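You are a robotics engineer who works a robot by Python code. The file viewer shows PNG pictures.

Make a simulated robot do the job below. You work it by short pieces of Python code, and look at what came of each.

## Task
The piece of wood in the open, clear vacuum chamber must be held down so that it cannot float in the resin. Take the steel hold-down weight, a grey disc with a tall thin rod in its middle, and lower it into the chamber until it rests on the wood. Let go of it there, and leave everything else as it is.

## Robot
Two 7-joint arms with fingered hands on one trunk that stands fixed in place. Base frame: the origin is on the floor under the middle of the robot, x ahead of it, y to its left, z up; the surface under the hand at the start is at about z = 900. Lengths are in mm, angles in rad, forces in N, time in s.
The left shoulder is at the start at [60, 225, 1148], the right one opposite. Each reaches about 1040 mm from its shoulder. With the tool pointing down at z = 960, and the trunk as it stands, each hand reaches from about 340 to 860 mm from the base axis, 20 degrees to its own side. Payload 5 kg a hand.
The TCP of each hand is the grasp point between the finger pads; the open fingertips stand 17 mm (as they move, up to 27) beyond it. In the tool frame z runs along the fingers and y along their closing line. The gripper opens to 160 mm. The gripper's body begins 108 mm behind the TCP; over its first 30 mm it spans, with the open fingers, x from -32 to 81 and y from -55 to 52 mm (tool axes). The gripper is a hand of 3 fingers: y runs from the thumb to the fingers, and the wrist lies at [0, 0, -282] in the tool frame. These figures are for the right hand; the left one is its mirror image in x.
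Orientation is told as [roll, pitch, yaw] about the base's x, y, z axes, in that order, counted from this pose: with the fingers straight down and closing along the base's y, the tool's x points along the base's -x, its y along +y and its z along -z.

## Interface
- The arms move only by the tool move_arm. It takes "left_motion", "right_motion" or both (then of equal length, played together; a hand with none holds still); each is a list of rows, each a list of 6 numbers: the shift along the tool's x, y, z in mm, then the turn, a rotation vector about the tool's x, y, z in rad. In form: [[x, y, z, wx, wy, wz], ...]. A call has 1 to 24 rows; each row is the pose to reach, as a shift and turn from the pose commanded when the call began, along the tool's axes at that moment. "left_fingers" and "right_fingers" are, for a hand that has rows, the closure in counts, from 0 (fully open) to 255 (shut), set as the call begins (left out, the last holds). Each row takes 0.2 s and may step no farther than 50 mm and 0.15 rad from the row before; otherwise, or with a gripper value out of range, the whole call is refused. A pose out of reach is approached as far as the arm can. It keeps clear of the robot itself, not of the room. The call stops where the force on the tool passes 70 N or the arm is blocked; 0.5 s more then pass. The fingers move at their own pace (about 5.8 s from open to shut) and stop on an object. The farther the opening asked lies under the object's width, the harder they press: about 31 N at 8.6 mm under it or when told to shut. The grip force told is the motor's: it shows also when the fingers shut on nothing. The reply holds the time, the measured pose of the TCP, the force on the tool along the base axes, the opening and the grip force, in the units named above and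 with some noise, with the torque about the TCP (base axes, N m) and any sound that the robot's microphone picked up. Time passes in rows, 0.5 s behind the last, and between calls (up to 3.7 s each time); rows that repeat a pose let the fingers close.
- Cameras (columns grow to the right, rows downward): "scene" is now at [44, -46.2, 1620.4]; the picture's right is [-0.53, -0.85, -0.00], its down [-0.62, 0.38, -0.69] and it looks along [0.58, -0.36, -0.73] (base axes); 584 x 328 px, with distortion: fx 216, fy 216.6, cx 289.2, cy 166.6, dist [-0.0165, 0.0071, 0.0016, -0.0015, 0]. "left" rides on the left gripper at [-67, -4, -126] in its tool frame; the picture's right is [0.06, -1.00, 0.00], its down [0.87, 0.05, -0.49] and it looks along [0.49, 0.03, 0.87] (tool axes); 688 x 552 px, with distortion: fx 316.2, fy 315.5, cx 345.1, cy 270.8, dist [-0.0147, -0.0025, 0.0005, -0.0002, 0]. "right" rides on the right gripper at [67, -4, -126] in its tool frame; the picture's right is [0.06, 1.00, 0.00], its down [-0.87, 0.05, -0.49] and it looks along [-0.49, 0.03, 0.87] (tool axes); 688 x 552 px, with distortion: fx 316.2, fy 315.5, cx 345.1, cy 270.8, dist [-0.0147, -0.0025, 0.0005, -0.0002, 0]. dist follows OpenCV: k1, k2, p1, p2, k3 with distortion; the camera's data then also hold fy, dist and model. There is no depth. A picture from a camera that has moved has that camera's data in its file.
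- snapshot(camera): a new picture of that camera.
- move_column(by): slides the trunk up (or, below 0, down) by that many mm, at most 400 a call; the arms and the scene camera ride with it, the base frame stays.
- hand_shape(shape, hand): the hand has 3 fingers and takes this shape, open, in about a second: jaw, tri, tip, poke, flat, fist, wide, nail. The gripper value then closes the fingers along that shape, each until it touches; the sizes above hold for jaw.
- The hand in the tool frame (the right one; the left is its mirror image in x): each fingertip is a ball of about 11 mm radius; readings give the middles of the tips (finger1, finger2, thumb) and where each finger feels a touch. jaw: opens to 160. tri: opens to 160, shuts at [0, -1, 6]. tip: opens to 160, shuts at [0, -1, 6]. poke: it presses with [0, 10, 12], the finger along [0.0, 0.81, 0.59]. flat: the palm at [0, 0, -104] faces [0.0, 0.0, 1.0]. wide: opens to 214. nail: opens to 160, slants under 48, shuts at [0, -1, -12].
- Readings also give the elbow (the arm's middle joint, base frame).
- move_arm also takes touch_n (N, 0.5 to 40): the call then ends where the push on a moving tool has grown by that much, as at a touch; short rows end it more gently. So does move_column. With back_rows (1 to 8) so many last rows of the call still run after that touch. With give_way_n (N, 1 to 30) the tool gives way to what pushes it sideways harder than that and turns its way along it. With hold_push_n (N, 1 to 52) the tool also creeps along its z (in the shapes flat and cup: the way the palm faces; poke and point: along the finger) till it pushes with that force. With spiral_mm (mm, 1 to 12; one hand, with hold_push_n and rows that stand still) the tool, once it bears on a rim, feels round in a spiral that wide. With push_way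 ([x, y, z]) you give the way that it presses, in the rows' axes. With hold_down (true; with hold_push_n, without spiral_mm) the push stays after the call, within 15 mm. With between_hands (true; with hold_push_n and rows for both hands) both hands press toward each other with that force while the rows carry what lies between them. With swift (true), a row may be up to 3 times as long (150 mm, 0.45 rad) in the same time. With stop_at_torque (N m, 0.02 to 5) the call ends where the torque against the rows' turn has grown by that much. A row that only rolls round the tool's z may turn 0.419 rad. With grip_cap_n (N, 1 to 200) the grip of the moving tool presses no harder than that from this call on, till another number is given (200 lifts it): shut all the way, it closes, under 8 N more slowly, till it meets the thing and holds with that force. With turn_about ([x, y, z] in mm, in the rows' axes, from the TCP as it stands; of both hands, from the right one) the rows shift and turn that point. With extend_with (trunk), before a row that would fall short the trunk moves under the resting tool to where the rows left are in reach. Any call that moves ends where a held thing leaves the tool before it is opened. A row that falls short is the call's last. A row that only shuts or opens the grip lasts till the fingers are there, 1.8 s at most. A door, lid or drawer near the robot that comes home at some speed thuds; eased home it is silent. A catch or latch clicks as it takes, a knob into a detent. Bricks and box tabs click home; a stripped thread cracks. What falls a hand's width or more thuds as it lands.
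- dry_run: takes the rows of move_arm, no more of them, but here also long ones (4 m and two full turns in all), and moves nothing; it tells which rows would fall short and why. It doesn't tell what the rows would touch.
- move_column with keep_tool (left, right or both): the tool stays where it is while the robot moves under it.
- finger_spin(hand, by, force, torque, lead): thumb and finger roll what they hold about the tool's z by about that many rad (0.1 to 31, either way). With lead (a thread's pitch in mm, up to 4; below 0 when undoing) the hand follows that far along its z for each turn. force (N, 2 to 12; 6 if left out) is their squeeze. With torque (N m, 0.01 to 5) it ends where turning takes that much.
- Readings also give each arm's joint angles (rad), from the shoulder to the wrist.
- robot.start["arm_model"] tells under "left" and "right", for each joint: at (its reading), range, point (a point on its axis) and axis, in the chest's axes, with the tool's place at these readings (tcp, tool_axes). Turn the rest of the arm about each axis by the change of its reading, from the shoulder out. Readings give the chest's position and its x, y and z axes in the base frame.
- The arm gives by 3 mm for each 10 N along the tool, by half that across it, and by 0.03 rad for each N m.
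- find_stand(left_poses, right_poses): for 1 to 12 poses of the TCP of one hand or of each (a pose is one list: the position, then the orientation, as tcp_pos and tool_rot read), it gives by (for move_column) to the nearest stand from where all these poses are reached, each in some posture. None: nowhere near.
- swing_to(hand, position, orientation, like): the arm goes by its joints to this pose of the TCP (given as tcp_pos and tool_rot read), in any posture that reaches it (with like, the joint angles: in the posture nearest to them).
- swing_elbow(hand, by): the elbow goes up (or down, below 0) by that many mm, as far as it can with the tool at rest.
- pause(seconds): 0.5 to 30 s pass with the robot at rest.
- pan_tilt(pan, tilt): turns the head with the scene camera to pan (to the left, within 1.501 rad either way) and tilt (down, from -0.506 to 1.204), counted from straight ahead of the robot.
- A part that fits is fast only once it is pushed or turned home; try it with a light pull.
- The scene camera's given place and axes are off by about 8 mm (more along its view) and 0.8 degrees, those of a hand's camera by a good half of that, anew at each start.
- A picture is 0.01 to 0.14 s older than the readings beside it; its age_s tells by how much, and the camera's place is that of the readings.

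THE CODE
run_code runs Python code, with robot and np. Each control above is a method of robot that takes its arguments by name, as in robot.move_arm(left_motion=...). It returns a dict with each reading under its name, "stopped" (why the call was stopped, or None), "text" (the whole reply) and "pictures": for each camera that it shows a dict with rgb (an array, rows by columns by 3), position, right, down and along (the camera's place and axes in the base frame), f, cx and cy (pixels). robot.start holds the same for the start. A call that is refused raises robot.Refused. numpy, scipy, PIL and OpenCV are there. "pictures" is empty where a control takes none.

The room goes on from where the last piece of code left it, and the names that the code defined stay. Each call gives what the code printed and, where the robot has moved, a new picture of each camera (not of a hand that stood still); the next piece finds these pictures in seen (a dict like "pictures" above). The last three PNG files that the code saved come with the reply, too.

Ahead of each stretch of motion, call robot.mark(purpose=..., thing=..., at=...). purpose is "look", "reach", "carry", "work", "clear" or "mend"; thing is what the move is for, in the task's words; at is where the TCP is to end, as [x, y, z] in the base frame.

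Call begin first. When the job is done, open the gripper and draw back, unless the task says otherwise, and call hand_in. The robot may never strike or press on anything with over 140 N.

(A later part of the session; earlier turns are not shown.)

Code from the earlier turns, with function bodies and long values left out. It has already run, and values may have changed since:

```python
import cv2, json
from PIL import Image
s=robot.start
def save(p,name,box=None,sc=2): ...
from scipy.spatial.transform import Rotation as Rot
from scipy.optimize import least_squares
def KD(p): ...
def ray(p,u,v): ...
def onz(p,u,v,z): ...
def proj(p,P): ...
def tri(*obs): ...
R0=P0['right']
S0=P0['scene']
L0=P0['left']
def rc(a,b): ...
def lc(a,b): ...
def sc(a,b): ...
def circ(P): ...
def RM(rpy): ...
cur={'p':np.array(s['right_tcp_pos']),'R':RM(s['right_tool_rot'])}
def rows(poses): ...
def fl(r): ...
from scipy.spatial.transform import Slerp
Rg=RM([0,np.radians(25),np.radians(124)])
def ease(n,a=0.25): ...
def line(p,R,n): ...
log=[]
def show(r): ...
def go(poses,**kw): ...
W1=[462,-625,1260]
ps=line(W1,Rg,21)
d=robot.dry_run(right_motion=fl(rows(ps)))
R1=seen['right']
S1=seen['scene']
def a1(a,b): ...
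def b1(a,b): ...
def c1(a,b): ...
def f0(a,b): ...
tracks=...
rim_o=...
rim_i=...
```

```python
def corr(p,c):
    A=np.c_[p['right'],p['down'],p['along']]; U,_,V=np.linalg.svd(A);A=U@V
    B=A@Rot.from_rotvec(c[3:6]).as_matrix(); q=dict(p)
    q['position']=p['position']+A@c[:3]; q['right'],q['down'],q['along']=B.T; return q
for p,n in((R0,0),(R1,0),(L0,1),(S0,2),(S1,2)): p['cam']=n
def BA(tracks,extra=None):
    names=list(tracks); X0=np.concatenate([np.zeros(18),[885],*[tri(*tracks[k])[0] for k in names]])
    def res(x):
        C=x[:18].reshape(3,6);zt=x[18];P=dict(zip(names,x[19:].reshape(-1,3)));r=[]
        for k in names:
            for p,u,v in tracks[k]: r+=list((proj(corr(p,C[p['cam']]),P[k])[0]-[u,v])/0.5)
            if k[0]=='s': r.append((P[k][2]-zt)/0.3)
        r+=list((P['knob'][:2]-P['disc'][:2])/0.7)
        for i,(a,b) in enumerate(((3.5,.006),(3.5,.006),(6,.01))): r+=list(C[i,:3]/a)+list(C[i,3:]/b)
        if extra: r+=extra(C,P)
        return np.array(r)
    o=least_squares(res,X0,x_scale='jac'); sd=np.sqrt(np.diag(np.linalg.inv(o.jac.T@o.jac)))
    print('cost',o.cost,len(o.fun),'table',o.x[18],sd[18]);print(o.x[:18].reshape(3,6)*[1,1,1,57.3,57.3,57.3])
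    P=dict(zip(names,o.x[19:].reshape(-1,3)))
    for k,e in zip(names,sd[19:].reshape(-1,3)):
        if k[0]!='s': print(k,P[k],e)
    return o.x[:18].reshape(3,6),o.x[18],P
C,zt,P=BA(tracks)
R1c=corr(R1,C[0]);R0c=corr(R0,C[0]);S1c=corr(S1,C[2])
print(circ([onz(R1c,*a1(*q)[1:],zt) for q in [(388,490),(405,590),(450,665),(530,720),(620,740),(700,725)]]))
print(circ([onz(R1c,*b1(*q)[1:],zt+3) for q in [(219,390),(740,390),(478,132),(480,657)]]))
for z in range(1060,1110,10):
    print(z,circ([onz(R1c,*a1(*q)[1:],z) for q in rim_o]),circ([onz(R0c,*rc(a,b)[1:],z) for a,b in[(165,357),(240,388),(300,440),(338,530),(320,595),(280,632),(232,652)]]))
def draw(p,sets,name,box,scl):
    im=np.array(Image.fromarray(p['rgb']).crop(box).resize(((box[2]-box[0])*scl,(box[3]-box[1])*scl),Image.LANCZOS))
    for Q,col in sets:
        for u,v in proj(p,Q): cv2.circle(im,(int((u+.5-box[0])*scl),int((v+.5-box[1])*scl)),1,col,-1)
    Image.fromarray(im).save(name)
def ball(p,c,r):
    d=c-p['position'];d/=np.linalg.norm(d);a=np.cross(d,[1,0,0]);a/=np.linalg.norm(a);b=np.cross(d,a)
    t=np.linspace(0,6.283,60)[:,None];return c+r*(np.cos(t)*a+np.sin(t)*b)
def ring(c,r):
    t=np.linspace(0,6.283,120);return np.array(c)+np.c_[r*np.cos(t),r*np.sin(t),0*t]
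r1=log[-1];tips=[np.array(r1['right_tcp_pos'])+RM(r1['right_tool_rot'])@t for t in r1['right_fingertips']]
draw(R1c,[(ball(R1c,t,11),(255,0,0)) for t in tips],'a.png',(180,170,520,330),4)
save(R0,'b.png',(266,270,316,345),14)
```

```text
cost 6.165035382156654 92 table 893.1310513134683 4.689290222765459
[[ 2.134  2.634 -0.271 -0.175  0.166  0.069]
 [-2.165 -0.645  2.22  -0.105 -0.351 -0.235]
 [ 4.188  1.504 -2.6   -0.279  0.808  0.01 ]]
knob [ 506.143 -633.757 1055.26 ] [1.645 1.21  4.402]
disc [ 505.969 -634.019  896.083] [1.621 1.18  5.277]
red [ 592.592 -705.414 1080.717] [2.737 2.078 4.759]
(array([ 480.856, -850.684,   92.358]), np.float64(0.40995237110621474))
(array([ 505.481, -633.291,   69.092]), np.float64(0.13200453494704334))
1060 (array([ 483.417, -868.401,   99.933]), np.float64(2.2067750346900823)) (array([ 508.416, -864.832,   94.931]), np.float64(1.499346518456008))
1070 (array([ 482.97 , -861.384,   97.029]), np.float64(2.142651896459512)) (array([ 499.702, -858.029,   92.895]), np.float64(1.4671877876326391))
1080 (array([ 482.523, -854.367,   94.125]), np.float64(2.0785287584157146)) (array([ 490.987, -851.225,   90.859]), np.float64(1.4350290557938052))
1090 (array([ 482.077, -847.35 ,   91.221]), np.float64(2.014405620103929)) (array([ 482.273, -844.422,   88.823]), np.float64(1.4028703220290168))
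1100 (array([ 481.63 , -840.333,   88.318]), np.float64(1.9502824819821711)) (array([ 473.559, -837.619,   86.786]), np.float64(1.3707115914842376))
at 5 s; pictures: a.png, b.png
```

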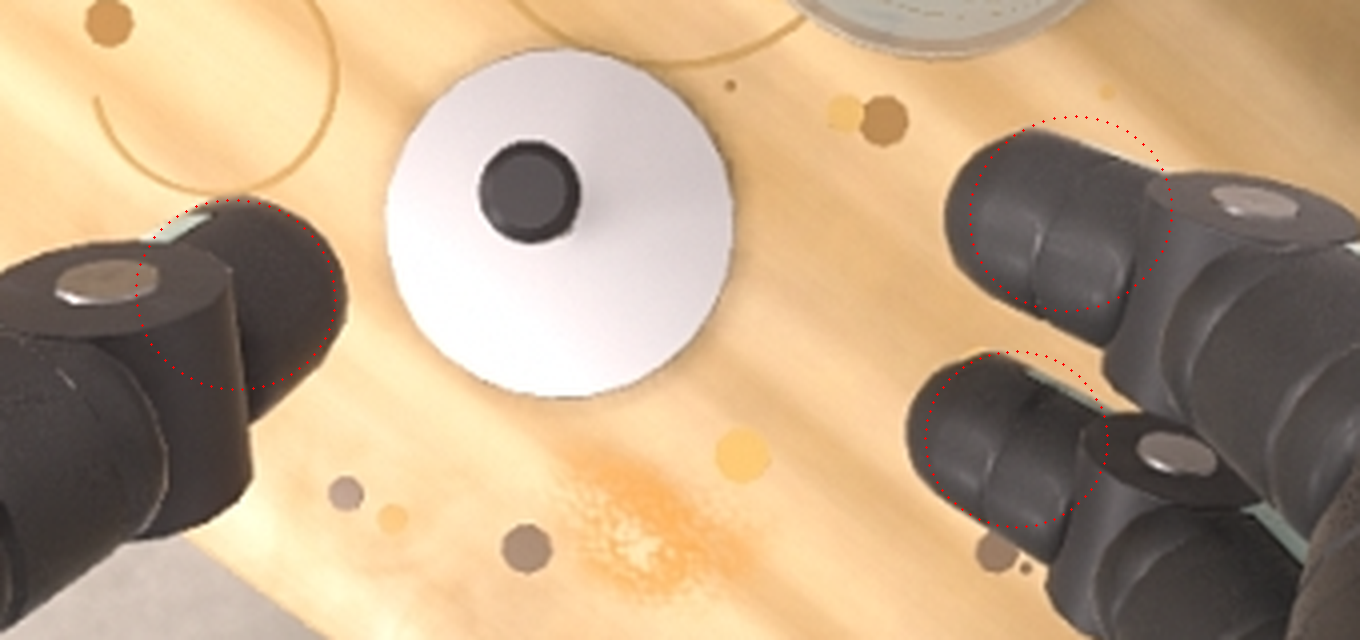

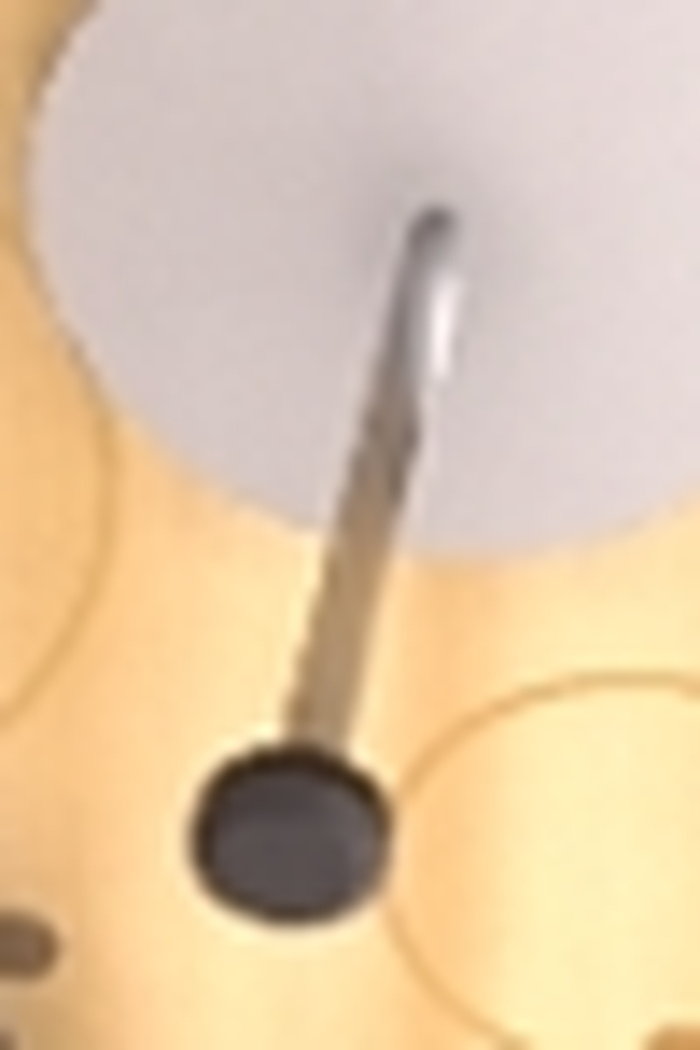

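```python
G=np.array([506,-634,1048.])-Rg@[0,2,6]
W2=G+(cur['p']-G)*0.2
print(G,W2)
robot.mark(purpose='reach',thing='steel hold-down weight',at=[float(x) for x in G])
r=go(line(W2,Rg,8),right_fingers=165)
R2=r['pictures']['right'];S2=r['pictures'].get('scene')
```

```text
[ 506.24  -630.779 1053.438] [ 497.392 -629.624 1094.75 ]
stopped None
time_s 6.7
right_tcp_pos [498.6, -629.6, 1095.2]
right_tool_rot [0.0, 0.434, 2.162]
right_force [-0.1, 0.1, -0.5]
right_torque [0.01, -0.01, 0.01]
right_width 55.4
right_grasp_force 0.1
right_fingertips [[14.6, 39.4, 7.0], [-14.9, 38.7, 7.1], [0.4, -40.1, 4.9]]
right_joint angles [1.384, 0.208, 0.983, 1.834, -1.227, 0.972, 2.339]
right_elbow [111.7, -449.0, 1479.6]
chest position [-0.9, -0.6, 1148.7]
* right joints allow a turn about the tool's z of [0.698, -5.411]
Traceback (most recent call last):
  File "code9", line 7, in <module>
    R2=r['pictures']['right'];S2=r['pictures'].get('scene')
       ~~~~~~~~~~~~~^^^^^^^^^
KeyError: 'right'
at 7 s; pictures: scene, right
```

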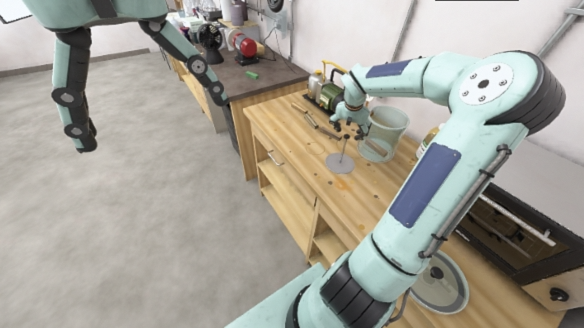

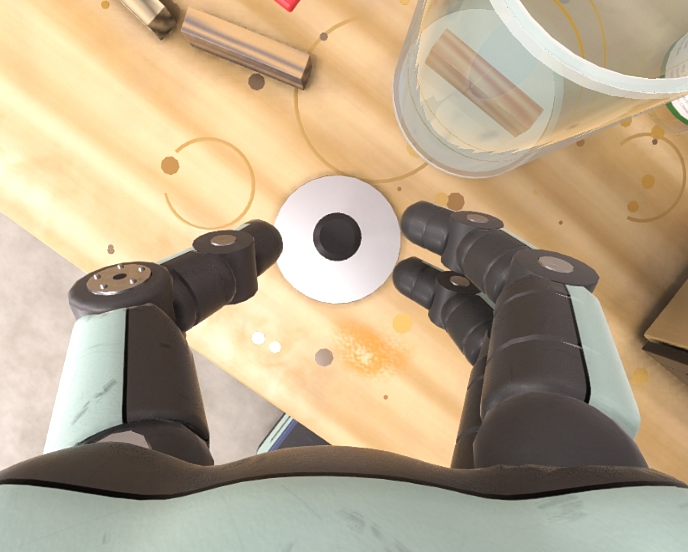

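```python
R2=seen['right'];S2=seen['scene'];R2['cam']=0;S2['cam']=2
from scipy.ndimage import map_coordinates
def blob(p,u,v,r0,r1,sign=1):
    g=p['rgb'].astype(float).mean(2); pts=[]
    for t in np.linspace(0,6.283,48,endpoint=False):
        rr=np.arange(r0,r1,.1); pr=map_coordinates(g,[v+rr*np.sin(t),u+rr*np.cos(t)],order=3); d=np.gradient(pr)*sign
        k=rr[d.argmax()]; pts.append((u+k*np.cos(t),v+k*np.sin(t)))
    pts=np.array(pts); o=least_squares(lambda c:np.linalg.norm(pts-c[:2],axis=1)-c[2],[u,v,(r0+r1)/2],loss='soft_l1',f_scale=.3)
    return o.x,pts
k2,kp2=blob(R2,337,236,19,30);k1,kp1=blob(R1,312,217.5,9,17);print(k1,k2)
for z in (1040,1045,1050,1055,1060):
    print(z,circ([onz(corr(R1,C[0]),*q,z) for q in kp1])[0],circ([onz(corr(R2,C[0]),*q,z) for q in kp2])[0])
for k,(u,v) in {'s2':(323.5,356.5),'s4':(455,201),'s6':(256.5,81.5),'s7':(169.5,165.5)}.items():
    b,_=blob(R2,u,v,5,12);print(k,b); tracks[k].append((R2,b[0],b[1]))
tracks['s5'].append((R2,399,188));tracks['s3'].append((R2,401.5,323.5));tracks['knob'].append((R2,k2[0],k2[1]))
tracks['disc'].append((R2,337.3,239))
C,zt,P=BA(tracks)
save(R2,'a.png',(240,160,460,320),6)
save(S2,'b.png',(315,95,425,185),10)
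```

```text
[312.049 217.641  12.818] [336.728 236.381  24.182]
1040 [ 507.043 -633.609   14.545] [ 505.904 -634.962   15.114]
1045 [ 506.508 -633.517   14.345] [ 505.842 -634.862   14.734]
1050 [ 505.972 -633.425   14.145] [ 505.78  -634.763   14.355]
1055 [ 505.437 -633.333   13.945] [ 505.718 -634.664   13.975]
1060 [ 504.901 -633.241   13.746] [ 505.656 -634.564   13.595]
s2 [323.587 356.97    8.984]
s4 [455.134 201.203   8.933]
s6 [256.073  81.354   8.298]
s7 [169.629 165.141   9.014]
cost 13.858189765430488 108 table 893.7667684580051 3.5081538549889935
[[ 2.102  6.186  0.636  0.087  0.188  0.282]
 [-1.959 -0.602  2.362 -0.132 -0.324 -0.24 ]
 [ 4.127  0.998 -2.501 -0.278  0.844  0.127]]
knob [ 504.104 -632.634 1057.802] [1.154 0.911 3.569]
disc [ 504.251 -633.746  898.18 ] [1.102 0.828 4.073]
red [ 590.267 -704.116 1082.193] [1.883 1.505 3.888]
at 7 s; pictures: a.png, b.png
```

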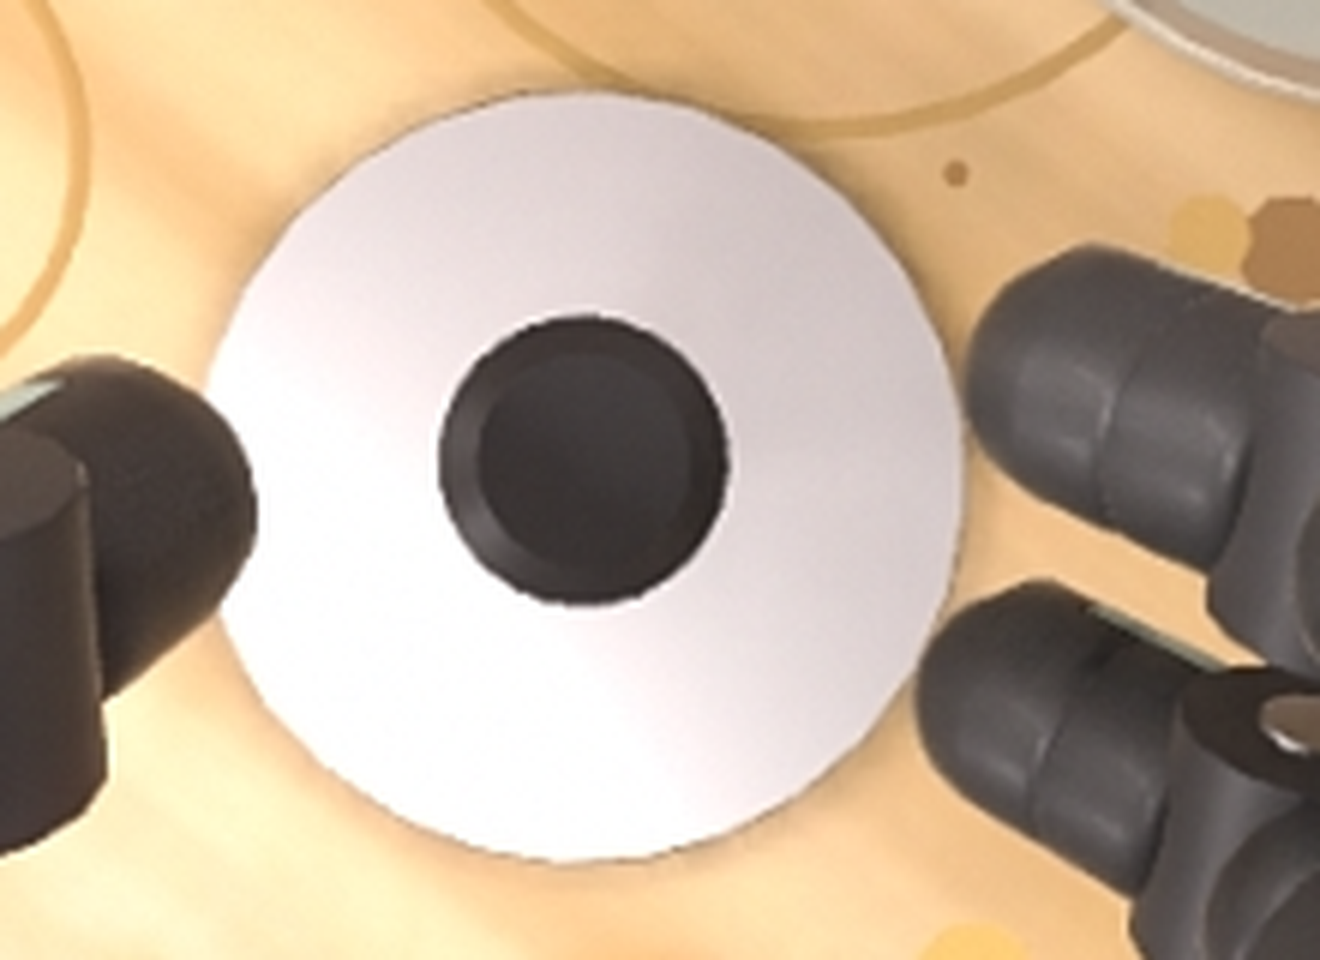

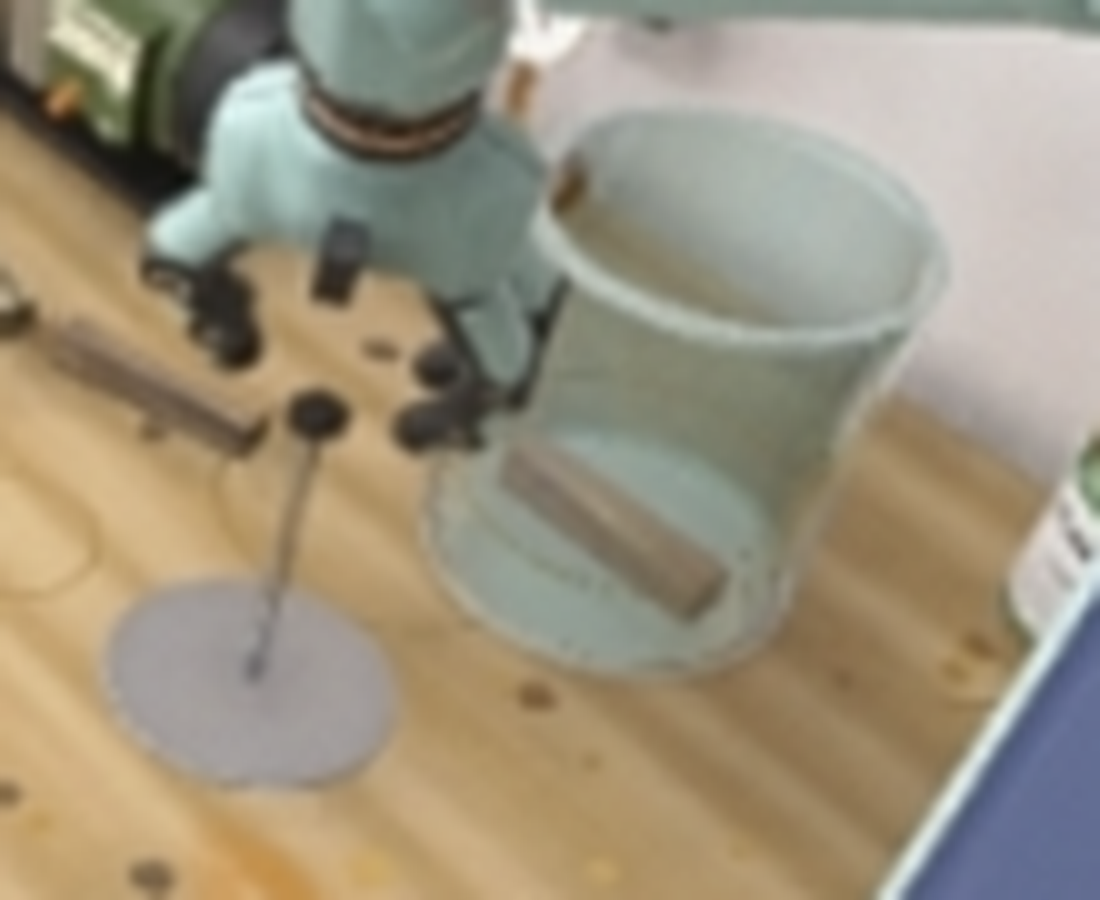

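```python
Ca=np.array([2.134,2.634,-0.271,*np.radians([-0.175,0.166,0.069])])
def toolcam(p,c):
    q=dict(p);q['position']=np.array([67,-4,-126.])
    A=np.mean([RM(r['right_tool_rot']).T@np.c_[x['right'],x['down'],x['along']] for r,x in((s,R0),(log[0],R1),(log[1],R2))],0)
    q['position']=np.mean([RM(r['right_tool_rot']).T@(x['position']-r['right_tcp_pos']) for r,x in((s,R0),(log[0],R1),(log[1],R2))]+[q['position']],0)
    q['right'],q['down'],q['along']=A.T;return corr(q,c)
T0=toolcam(R0,Ca);T2=toolcam(R2,Ca);print(T2['position'])
draw(T0,[(ball(T0,np.array(t),11),(255,0,0)) for t in [[15,90.5,6],[-15,90.5,6],[0,-92,5]]],'a.png',(100,180,580,330),3)
draw(T2,[(ball(T2,np.array(t),11),(255,0,0)) for t in [[15,39,6.5],[-15,39,6.5],[0,-40,5]]],'b.png',(190,170,510,330),4)
o,d=ray(T2,k2[0],k2[1]);Kt=o+d*(14.0*316/k2[2])/(d@T2['along']);print('knob in tool',Kt,'cmd frame',cur['p']+cur['R']@Kt)
R0c=corr(R0,Ca);kc=onz(R0c,286.3,329.2,1053)
draw(R0c,[(ring(kc+[0,0,dz],rr),col) for dz,rr,col in[(-3,14,(255,0,0)),(3,14,(0,255,0)),(7,10,(0,255,255))]],'c.png',(271,314,301,344),26)
```

```text
[  64.544   -2.771 -128.518]
knob in tool [-8.915 -2.43  40.284] cmd frame [ 504.408 -635.681 1054.472]
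at 7 s; pictures: a.png, b.png, c.png
```

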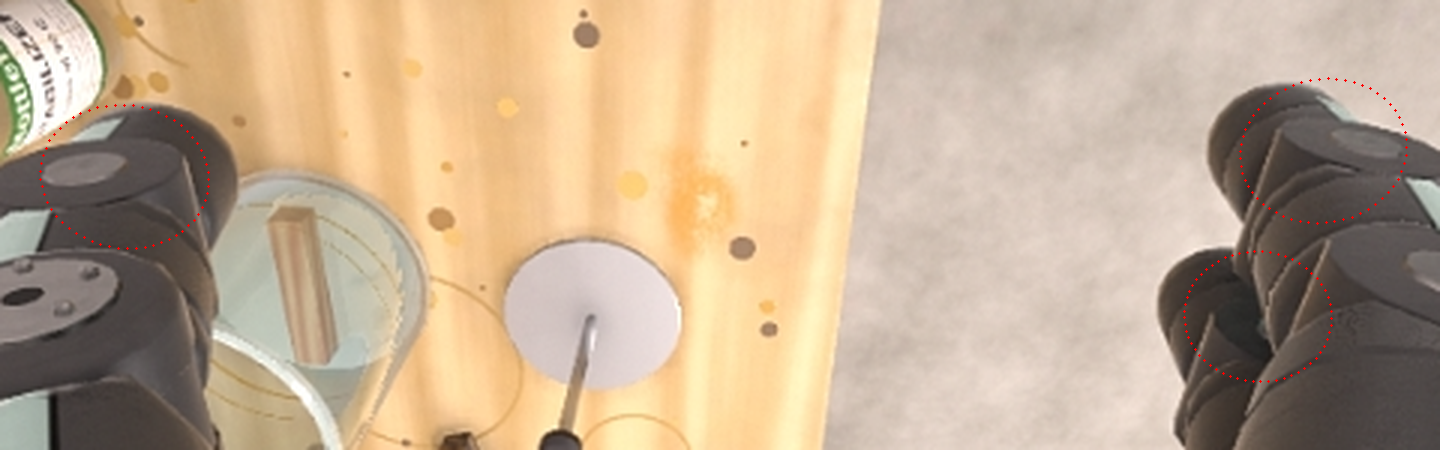

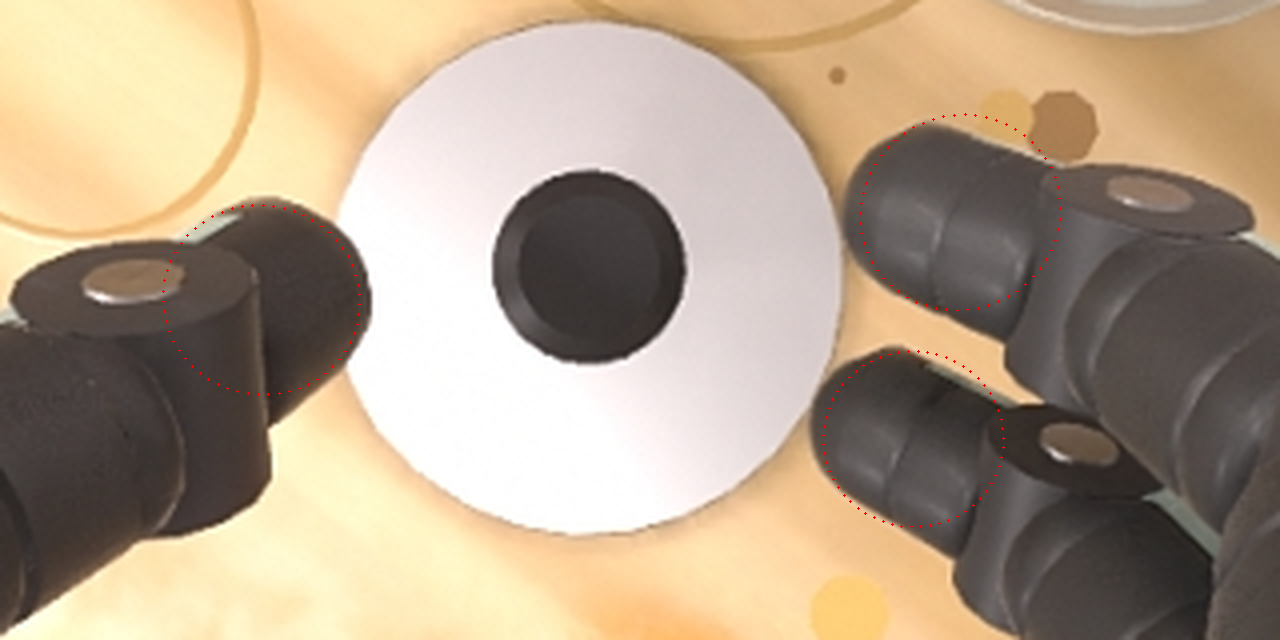

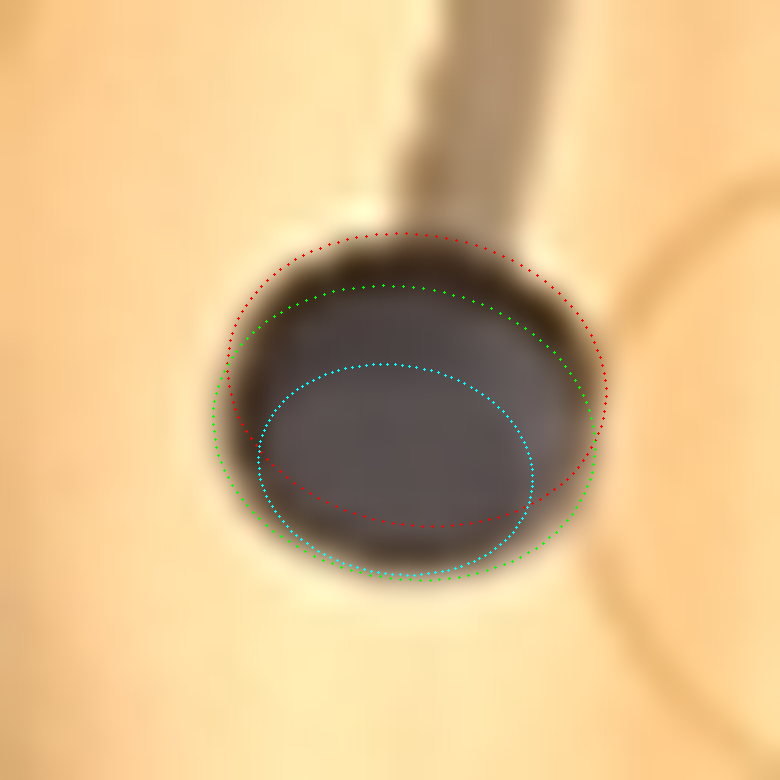

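```python
def tipedge(p,u,v,angs,r0=12,r1=36):
    g=p['rgb'].astype(float).mean(2);pts=[]
    for t in np.radians(angs):
        rr=np.arange(r0,r1,.1);pr=map_coordinates(g,[v-rr*np.sin(t),u+rr*np.cos(t)],order=3);k=rr[np.gradient(pr).argmax()]
        pts.append((u+k*np.cos(t),v-k*np.sin(t)))
    return pts
Tn=toolcam(R2,np.zeros(6)); Tn['position']=np.array([67,-4,-126.])*.5+Tn['position']*.5
Tg=corr(Tn,Ca+[0,0,-7,0,0,0])
tipobs=[]
for p,cnt in((R0,0),(R1,140),(R2,165)):
    h=80*(1-cnt/255)
    for i,(c,ang) in enumerate((([15,10.7+h,6.3],range(120,200,15)),([-15,10.7+h,6.3],range(120,200,15)),([0,-12-h,5],range(-15,65,15)))):
        u,v=proj(Tg,c)[0]
        for q in tipedge(p,u,v,list(ang)): tipobs.append((np.array(c,float),q,cnt,i))
def tipd(c):
    T=corr(Tn,c);out=[]
    for cc,q,_,_ in tipobs:
        o,d=ray(T,*q);out.append(np.linalg.norm(np.cross(cc-o,d)))
    return np.array(out)
def extra(C,P):
    d=tipd(C[0]);return list((d-d.mean())/.5)+[(d.mean()-11)/.4]
C,zt,P=BA(tracks,extra)
print(tipd(C[0]).reshape(9,-1))
T2=corr(Tn,C[0]);o,d=ray(T2,k2[0],k2[1]);Kt=o+d*(14.0*316/k2[2])/(d@T2['along']);print('knob in tool',Kt,'cmd frame',cur['p']+cur['R']@Kt)
R1c=corr(R1,C[0]);R0c=corr(R0,C[0]);R2c=corr(R2,C[0])
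for z in (1055,1060,1065): print(z,circ([onz(R1c,*q,z) for q in kp1])[0],circ([onz(R2c,*q,z) for q in kp2])[0])
print(circ([onz(R1c,*a1(*q)[1:],zt) for q in [(388,490),(405,590),(450,665),(530,720),(620,740),(700,725)]]))
for z in range(1080,1110,5):
    print(z,circ([onz(R1c,*a1(*q)[1:],z) for q in rim_o])[0],circ([onz(R1c,*a1(*q)[1:],z) for q in rim_i])[0],circ([onz(R0c,*rc(a,b)[1:],z) for a,b in[(165,357),(240,388),(300,440),(338,530),(320,595),(280,632),(232,652)]])[0])
```

```text
cost 248.36041852626963 163 table 894.5778273759214 1.4008615651164797
[[ 2.55   3.342 -3.905 -0.176  0.163  0.356]
 [-2.064 -0.575  1.952 -0.104 -0.311 -0.23 ]
 [ 3.251  1.369 -4.497 -0.2    0.89   0.115]]
knob [ 505.35  -634.545 1057.473] [0.293 0.292 1.574]
disc [ 505.207 -635.178  897.681] [0.436 0.419 2.298]
red [ 592.456 -706.601 1082.186] [1.152 0.864 2.244]
[[11.947 12.646 13.148 13.31  13.276 13.138]
 [12.277 12.856 13.275 13.261 13.149 12.905]
 [14.335  7.373  7.098  7.252 14.215 13.623]
 [10.827 11.377 11.626 11.95  11.854 11.625]
 [11.303 11.68  11.817 11.873 11.641 11.559]
 [12.776 13.053 12.915 12.868 12.613 12.37 ]
 [10.619 11.205 11.324 13.237 11.905 12.278]
 [11.242 11.453 11.685 12.599 11.031 10.884]
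 [12.628 12.94  12.778 12.894 12.759 12.459]]
knob in tool [-7.478 -1.482 37.274] cmd frame [ 503.64  -636.236 1057.808]
1055 [ 505.219 -633.58    14.092] [ 505.198 -634.677   14.255]
1060 [ 504.685 -633.484   13.893] [ 505.138 -634.576   13.876]
1065 [ 504.151 -633.388   13.693] [ 505.078 -634.475   13.496]
(array([ 479.177, -851.787,   92.769]), np.float64(0.4126321005071958))
1080 [ 480.966 -857.07    95.23 ] [ 480.925 -855.752   85.48 ] [ 490.854 -853.473   91.435]
1085 [ 480.762 -853.558   93.778] [ 480.721 -852.259   84.176] [ 486.519 -850.07    90.419]
1090 [ 480.557 -850.046   92.325] [ 480.517 -848.767   82.873] [ 482.185 -846.666   89.402]
1095 [ 480.352 -846.533   90.873] [ 480.313 -845.275   81.569] [ 477.85  -843.262   88.386]
1100 [ 480.147 -843.021   89.421] [ 480.109 -841.783   80.265] [ 473.515 -839.858   87.369]
1105 [ 479.943 -839.509   87.968] [ 479.905 -838.291   78.961] [ 469.18  -836.454   86.353]
at 7 s; pictures: none, as the robot has not moved
```

```python
d0=tipd(C[0]);tipobs=[t for t,x in zip(tipobs,d0) if x>9]
isT=np.array([t[3]==2 for t in tipobs])
def extra(C,P):
    d=tipd(C[0]);return list((d[isT]-d[isT].mean())/.6)+list((d[~isT]-d[~isT].mean())/.6)+[(d[isT].mean()-d[~isT].mean()-1.3)/.4]
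C,zt,P=BA(tracks,extra)
print(tipd(C[0]))
T2=corr(Tn,C[0]);o,d=ray(T2,k2[0],k2[1]);Kt=o+d*(13.92*316/k2[2])/(d@T2['along']);K=cur['p']+cur['R']@Kt;print('knob in tool',Kt,'cmd frame',K)
R1c=corr(R1,C[0]);R0c=corr(R0,C[0]);R2c=corr(R2,C[0])
for z in (1055,1060,1065): print(z,circ([onz(R1c,*q,z) for q in kp1])[0],circ([onz(R2c,*q,z) for q in kp2])[0])
```

```text
cost 35.886429338847776 160 table 898.2616736582451 1.4818040339271679
[[ 2.829  3.838 -9.171 -0.226  0.154  0.336]
 [-1.8   -0.249  1.527 -0.101 -0.262 -0.171]
 [ 2.819  1.066 -6.631 -0.104  0.924  0.06 ]]
knob [ 505.167 -634.447 1060.94 ] [0.337 0.32  1.642]
disc [ 504.969 -635.005  901.009] [0.459 0.432 2.346]
red [ 592.956 -706.9   1085.399] [1.178 0.891 2.293]
[10.764 10.878 10.917 10.794 10.719 10.804 10.543 10.673 10.83  10.787
 10.896 11.078 12.296 12.576 12.418 10.348 10.512 10.46  10.606 10.455
 10.308 10.156 10.323 10.384 10.51  10.476 10.702 11.895 12.054 11.878
 11.893 11.783 11.766 10.289 10.538 10.385 12.197 10.759 11.207 10.225
 10.271 10.466 11.49  10.083 10.224 11.989 12.195 11.987 12.146 12.123
 11.999]
knob in tool [-5.028 -1.371 31.419] cmd frame [ 503.406 -636.087 1064.15 ]
1055 [ 505.507 -633.425   14.303] [ 505.038 -634.663   14.657]
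1060 [ 504.975 -633.333   14.103] [ 504.979 -634.566   14.277]
1065 [ 504.443 -633.241   13.903] [ 504.921 -634.469   13.897]
at 7 s; pictures: none, as the robot has not moved
```

```python
G=np.array([503.8,-635.8,1060.])-Rg@[0,2,6];print(G)
robot.mark(purpose='reach',thing='steel hold-down weight',at=[float(x) for x in G])
r=go(line(G,Rg,4),right_fingers=192)
R3=robot.snapshot(camera='right')['pictures']['right']
k3,kp3=blob(R3,*proj(T2,[0.8,2,4.2])[0],24,34);print(k3)
o,d=ray(T2,k3[0],k3[1]);print('knob in tool',o+d*(13.95*316/k3[2])/(d@T2['along']))
save(R3,'a.png',(240,160,460,320),5)
```

```text
[ 504.04  -632.579 1065.438]
stopped None
time_s 8.0
right_tcp_pos [504.1, -631.9, 1065.1]
right_tool_rot [-0.002, 0.432, 2.161]
right_force [-0.3, 0.5, 0.3]
right_torque [0.0, 0.01, 0.03]
right_width 39.2
right_grasp_force 0.0
right_fingertips [[14.5, 28.7, 5.8], [-14.3, 29.3, 6.2], [-0.3, -31.7, 3.9]]
right_joint angles [1.358, 0.279, 0.969, 1.847, -1.33, 0.962, 2.428]
right_elbow [121.1, -468.2, 1461.6]
chest position [-1.0, -0.7, 1148.6]
* right joints allow a turn about the tool's z of [0.524, -5.411]
[343.244 249.236  28.637]
knob in tool [0.966 2.036 2.492]
at 8 s; pictures: scene, right, a.png
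```

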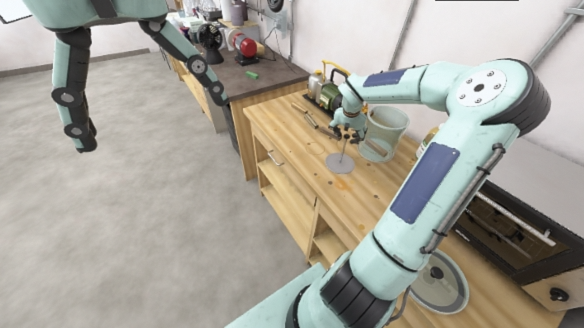

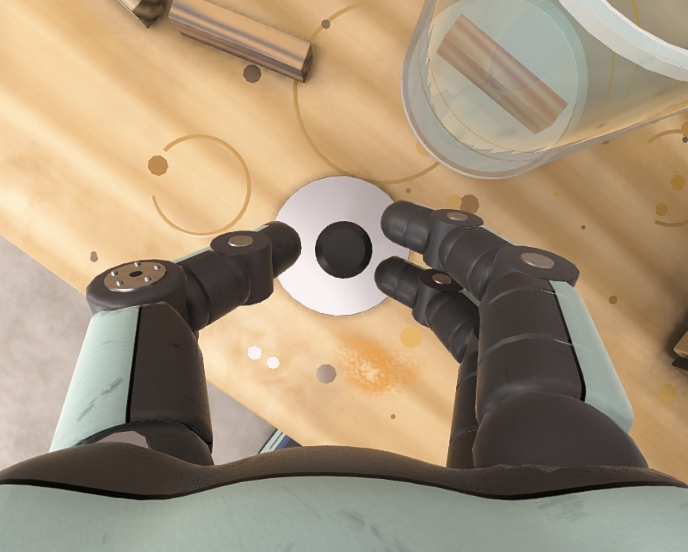

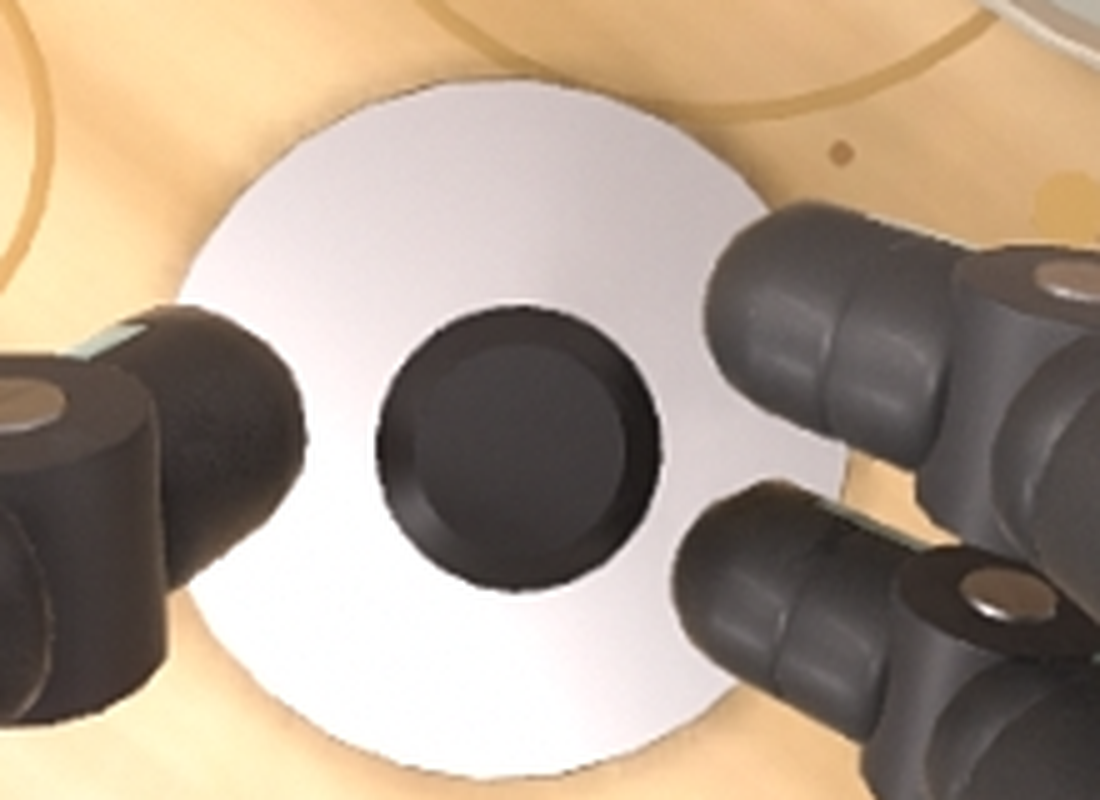

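```python
r=go([(cur['p'],Rg)],right_fingers=255)
print(r['text'])
R4=robot.snapshot(camera='right')['pictures']['right']
save(R4,'a.png',(240,160,460,320),5)
```

```text
stopped None
time_s 10.2
right_tcp_pos [503.9, -632.1, 1064.8]
right_tool_rot [-0.002, 0.432, 2.161]
right_force [1.8, -0.2, -0.4]
right_torque [0.05, 0.05, 0.03]
right_width 18.5
right_grasp_force 21.6
right_fingertips [[14.4, 18.4, 6.0], [-15.7, 18.5, 5.5], [-0.6, -21.5, 3.9]]
right_joint angles [1.36, 0.278, 0.969, 1.847, -1.328, 0.962, 2.424]
right_elbow [116.6, -468.3, 1464.4]
chest position [-0.7, -0.9, 1148.5]
* left_mean force [0.05, 0.06, 0.05]
* right_mean force [0.01, 0.01, 0.07]
* right_touch [[9.7, 13.1, 3.2], [-9.2, 12.3, 7.1], [0.6, -11.9, 4.9]]
* right joints allow a turn about the tool's z of [0.524, -5.411]
time_s: 10.2
left_tcp_pos: [367.6, -29.4, 1453.6]
left_tool_rot: [0.0, -0.001, 0.0]
left_force: [-0.2, -0.4, 1.2]
left_mean force: [0.05, 0.06, 0.05]
left_torque: [-0.05, -0.02, -0.03]
left_width: 159.8
left_grasp_force: 0.1
left_shape: jaw
left_fingertips: [[-15.0, 90.5, 6.0], [14.9, 91.4, 6.0], [0.6, -92.2, 4.0]]
left_joint angles: [-1.155, 0.438, -0.354, 0.929, -1.372, 2.834, 1.079]
left_elbow: [153.8, 174.0, 1534.5]
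right_tcp_pos: [503.9, -632.1, 1064.8]
right_tool_rot: [-0.002, 0.432, 2.161]
right_force: [1.8, -0.2, -0.4]
right_mean force: [0.01, 0.01, 0.07]
right_torque: [0.05, 0.05, 0.03]
right_width: 18.5
right_grasp_force: 21.6
right_shape: jaw
right_fingertips: [[14.4, 18.4, 6.0], [-15.7, 18.5, 5.5], [-0.6, -21.5, 3.9]]
right_touch: [[9.7, 13.1, 3.2], [-9.2, 12.3, 7.1], [0.6, -11.9, 4.9]]
right_joint angles: [1.36, 0.278, 0.969, 1.847, -1.328, 0.962, 2.424]
right_elbow: [116.6, -468.3, 1464.4]
right joints allow a turn about the tool's z of: [0.524, -5.411]
trunk travel left (down, up): [-536.0, 54.0]
chest position: [-0.7, -0.9, 1148.5]
chest axes: [[1.0, 0.0001, -0.0002], [-0.0001, 1.0, 0.0003], [0.0002, -0.0003, 1.0]]
head pan, tilt: [-0.557, 0.815]
at 10 s; pictures: scene, right, a.png
```

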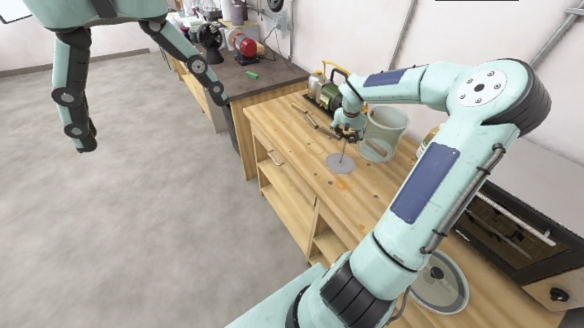

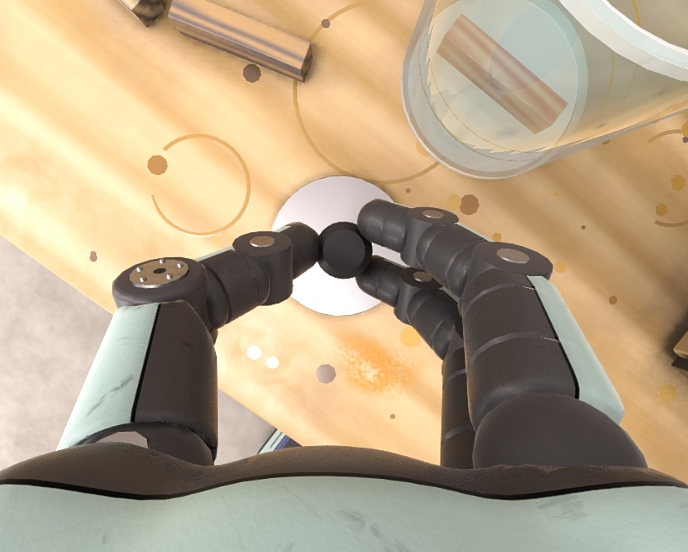

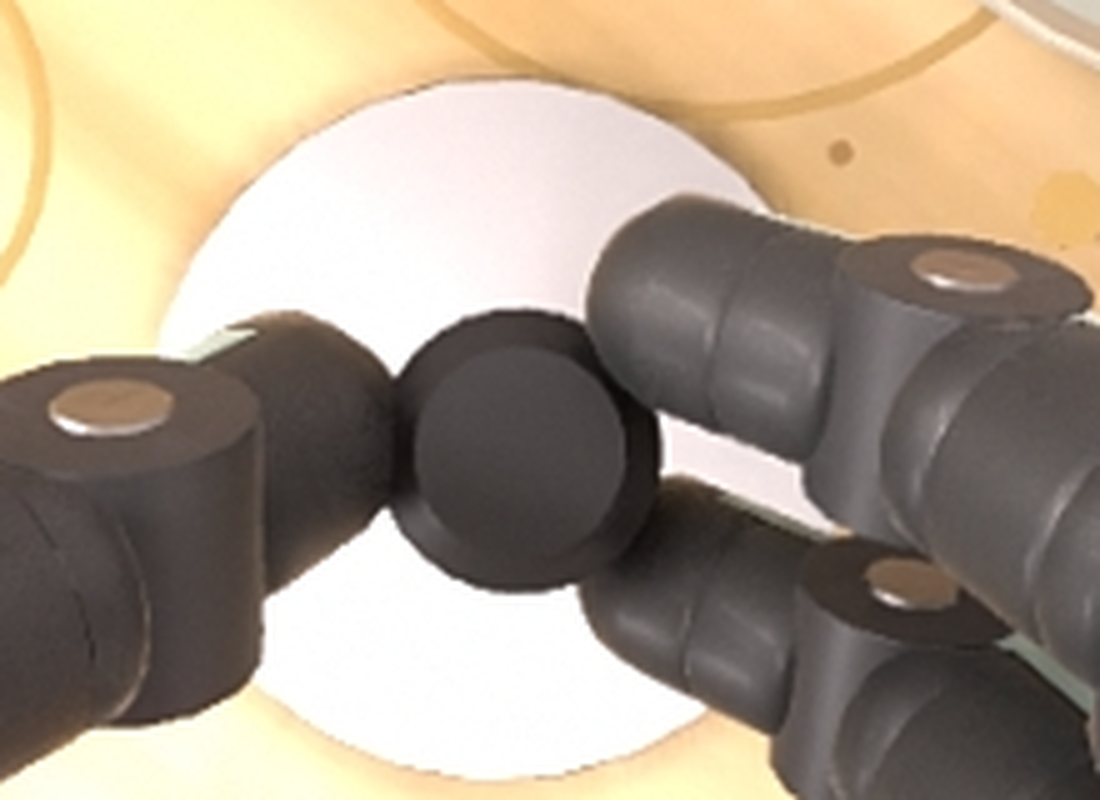

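```python
S1c=corr(S1,C[2])
for z in range(1085,1105,5):
    print(z,circ([onz(R1c,*a1(*q)[1:],z) for q in rim_o])[0],circ([onz(R1c,*a1(*q)[1:],z) for q in rim_i])[0],circ([onz(R0c,*rc(a,b)[1:],z) for a,b in[(165,357),(240,388),(300,440),(338,530),(320,595),(280,632),(232,652)]])[0])
print('base',circ([onz(R1c,*a1(*q)[1:],zt) for q in [(388,490),(405,590),(450,665),(530,720),(620,740),(700,725)]]))
nut=tri((R1c,*a1(518,78)[1:]),(S1c,*c1(497,348)[1:]));print('nut',nut)
tee=tri((R1c,*a1(415,15)[1:]),(S1c,*c1(447,320)[1:]));print('tee',tee)
def ony(p,u,v,y):
    o,d=ray(p,u,v); return o+d*(y-o[1])/d[1]
for q in [(470,192),(425,192),(515,192),(470,137),(455,270)]: print(q,ony(S1c,*c1(*q)[1:],-838),ony(S1c,*c1(*q)[1:],-850))
draw(S1c,[(ring([480,-849,1092],91),(255,0,0)),(ring([480,-849,899],91),(255,0,0))],'a.png',(340,70,420,170),10)
print(robot.dry_run(right_motion=fl(rows([(cur['p']+[0,0,220],Rg),([480,-846,1285],Rg),([480,-846,1090],Rg)])))['text'])
```

```text
1085 [ 480.778 -856.915   95.244] [ 480.736 -855.596   85.491] [ 489.35  -853.62    91.581]
1090 [ 480.574 -853.409   93.793] [ 480.533 -852.11    84.188] [ 485.006 -850.211   90.563]
1095 [ 480.37  -849.903   92.341] [ 480.329 -848.624   82.886] [ 480.662 -846.803   89.544]
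1100 [ 480.166 -846.397   90.89 ] [ 480.126 -845.138   81.583] [ 476.318 -843.395   88.526]
base (array([ 478.95 , -852.071,   93.044]), np.float64(0.4140912936896086))
nut (array([ 562.951, -848.612, 1065.173]), [np.float64(0.42249973857321405), np.float64(0.4224997385730989)])
tee (array([ 593.394, -839.97 , 1070.247]), [np.float64(1.5985051030041753), np.float64(1.5985051030041493)])
(470, 192) [ 603.892 -838.    1147.893] [ 612.464 -850.    1140.674]
(425, 192) [ 633.766 -838.    1134.181] [ 642.79  -850.    1126.754]
(515, 192) [ 575.578 -838.    1160.897] [ 583.721 -850.    1153.874]
(470, 137) [ 614.174 -838.    1176.094] [ 622.902 -850.    1169.302]
(455, 270) [ 598.611 -838.    1101.475] [ 607.102 -850.    1093.552]
every row is in reach
right fingertips at the last pose, as now bent (base frame): [[475.0, -869.0, 1092.0], [459.0, -847.0, 1079.0], [499.0, -835.0, 1087.0]]
at 10 s; pictures: scene, a.png
```

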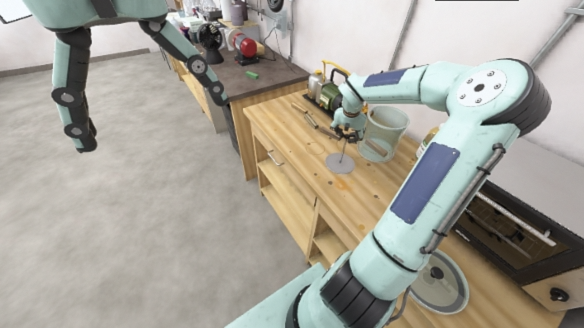

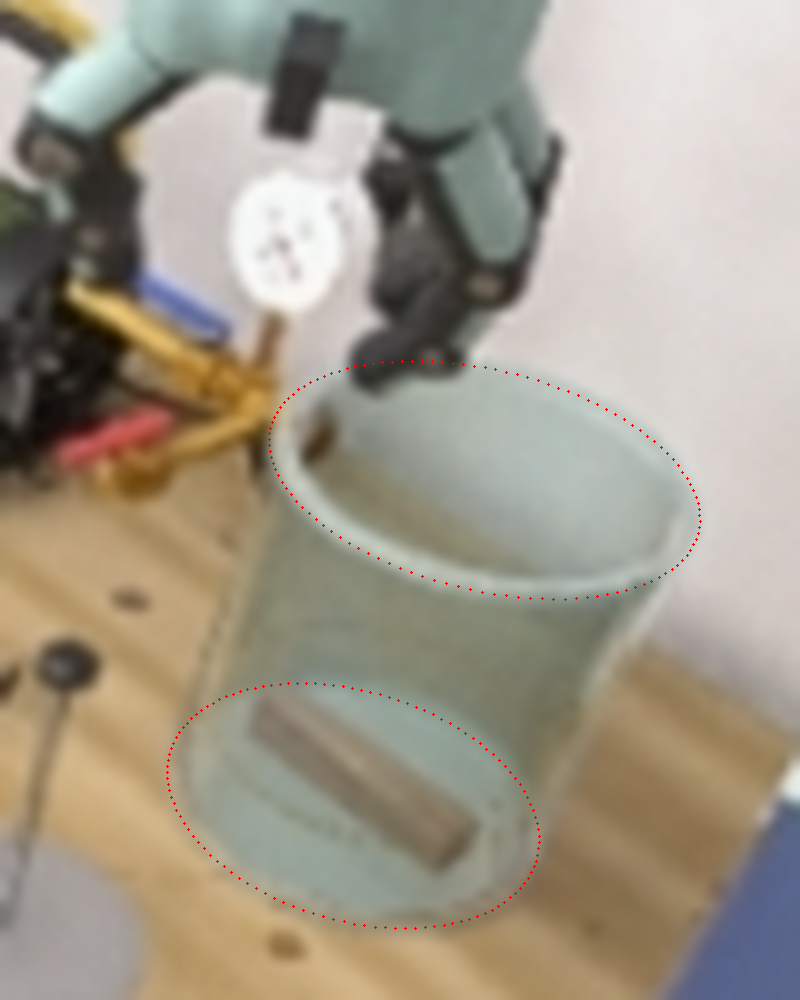

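```python
robot.mark(purpose='carry',thing='steel hold-down weight',at=[480,-846,1097])
p0=cur['p'].copy()
ps=[(p0+np.array([-3*e**4,-18*e**4,220*e]),Rg) for e in ease(14,0.4)]
r=go(ps)
```

```text
stopped None
time_s 13.5
right_tcp_pos [501.6, -651.3, 1286.1]
right_tool_rot [-0.002, 0.43, 2.161]
right_force [-0.6, 0.0, -7.1]
right_torque [0.07, 0.01, -0.02]
right_width 18.8
right_grasp_force 31.0
right_fingertips [[14.4, 18.4, 6.0], [-15.7, 18.5, 5.5], [0.2, -20.5, 4.1]]
right_joint angles [1.321, 0.127, 1.021, 1.361, -1.133, 1.485, 1.81]
right_elbow [110.4, -417.8, 1496.7]
chest position [-0.2, -1.6, 1148.1]
* right_touch [[10.4, 13.2, 3.3], [-9.8, 14.0, 6.9], [0.6, -10.9, 3.9]]
* right joints allow a turn about the tool's z of [1.222, -4.887]
at 13 s; pictures: scene, right
```

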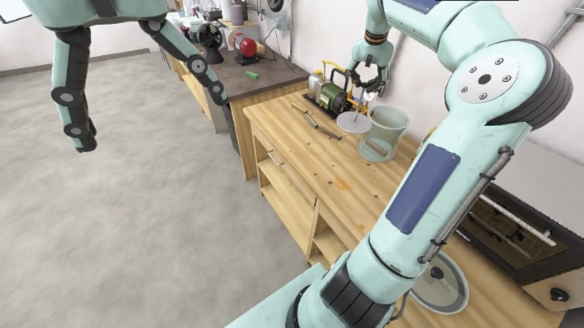

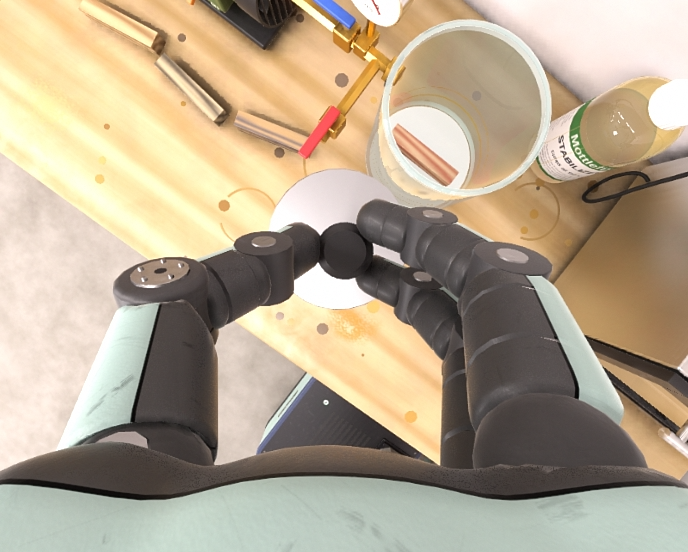

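```python
R5=seen['right'];R5c=corr(R5,C[0]);R3c=corr(R3,C[0])
def edge(p,u,v,angs,r0,r1,f):
    g=f(p['rgb'].astype(float));pts=[]
    for t in np.radians(angs):
        rr=np.arange(r0,r1,.1);pr=map_coordinates(g,[v-rr*np.sin(t),u+rr*np.cos(t)],order=3);k=rr[np.gradient(pr).argmax()]
        pts.append((u+k*np.cos(t),v-k*np.sin(t)))
    return np.array(pts)
def fitc(pts): return least_squares(lambda c:np.linalg.norm(pts-c[:2],axis=1)-c[2],[*pts.mean(0),70],loss='soft_l1',f_scale=.3).x
an=list(range(70,160,6))+list(range(235,300,6));rb=lambda a:a[...,0]-a[...,2]
e3=edge(R3,341,245,an,62,78,rb);e5=edge(R5,340,239,an,62,78,rb);print(fitc(e3),fitc(e5))
print('disc now',circ([onz(R5c,*q,905+221) for q in e5]),'knob',onz(R5c,344,250,1064+221))
print('disc before',circ([onz(R3c,*q,905) for q in e3]),'knob',onz(R3c,k3[0],k3[1],1064))
draw(R5c,[(ring([480,-849,1095],91),(255,0,0)),(ring([480,-849,1095],83),(255,0,0)),(ring([480,-849,932],69),(0,0,255))],'a.png',(320,0,570,220),5)
save(R5,'b.png',(240,160,460,320),5)
```

```text
[339.607 245.047  69.746] [338.331 238.359  70.166]
disc now (array([ 505.154, -658.149,   69.126]), np.float64(0.8633274429201663)) knob [ 500.287 -653.538 1285.   ]
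disc before (array([ 504.135, -636.388,   68.867]), np.float64(0.5657683524889876)) knob [ 504.453 -635.826 1064.   ]
at 13 s; pictures: a.png, b.png
```

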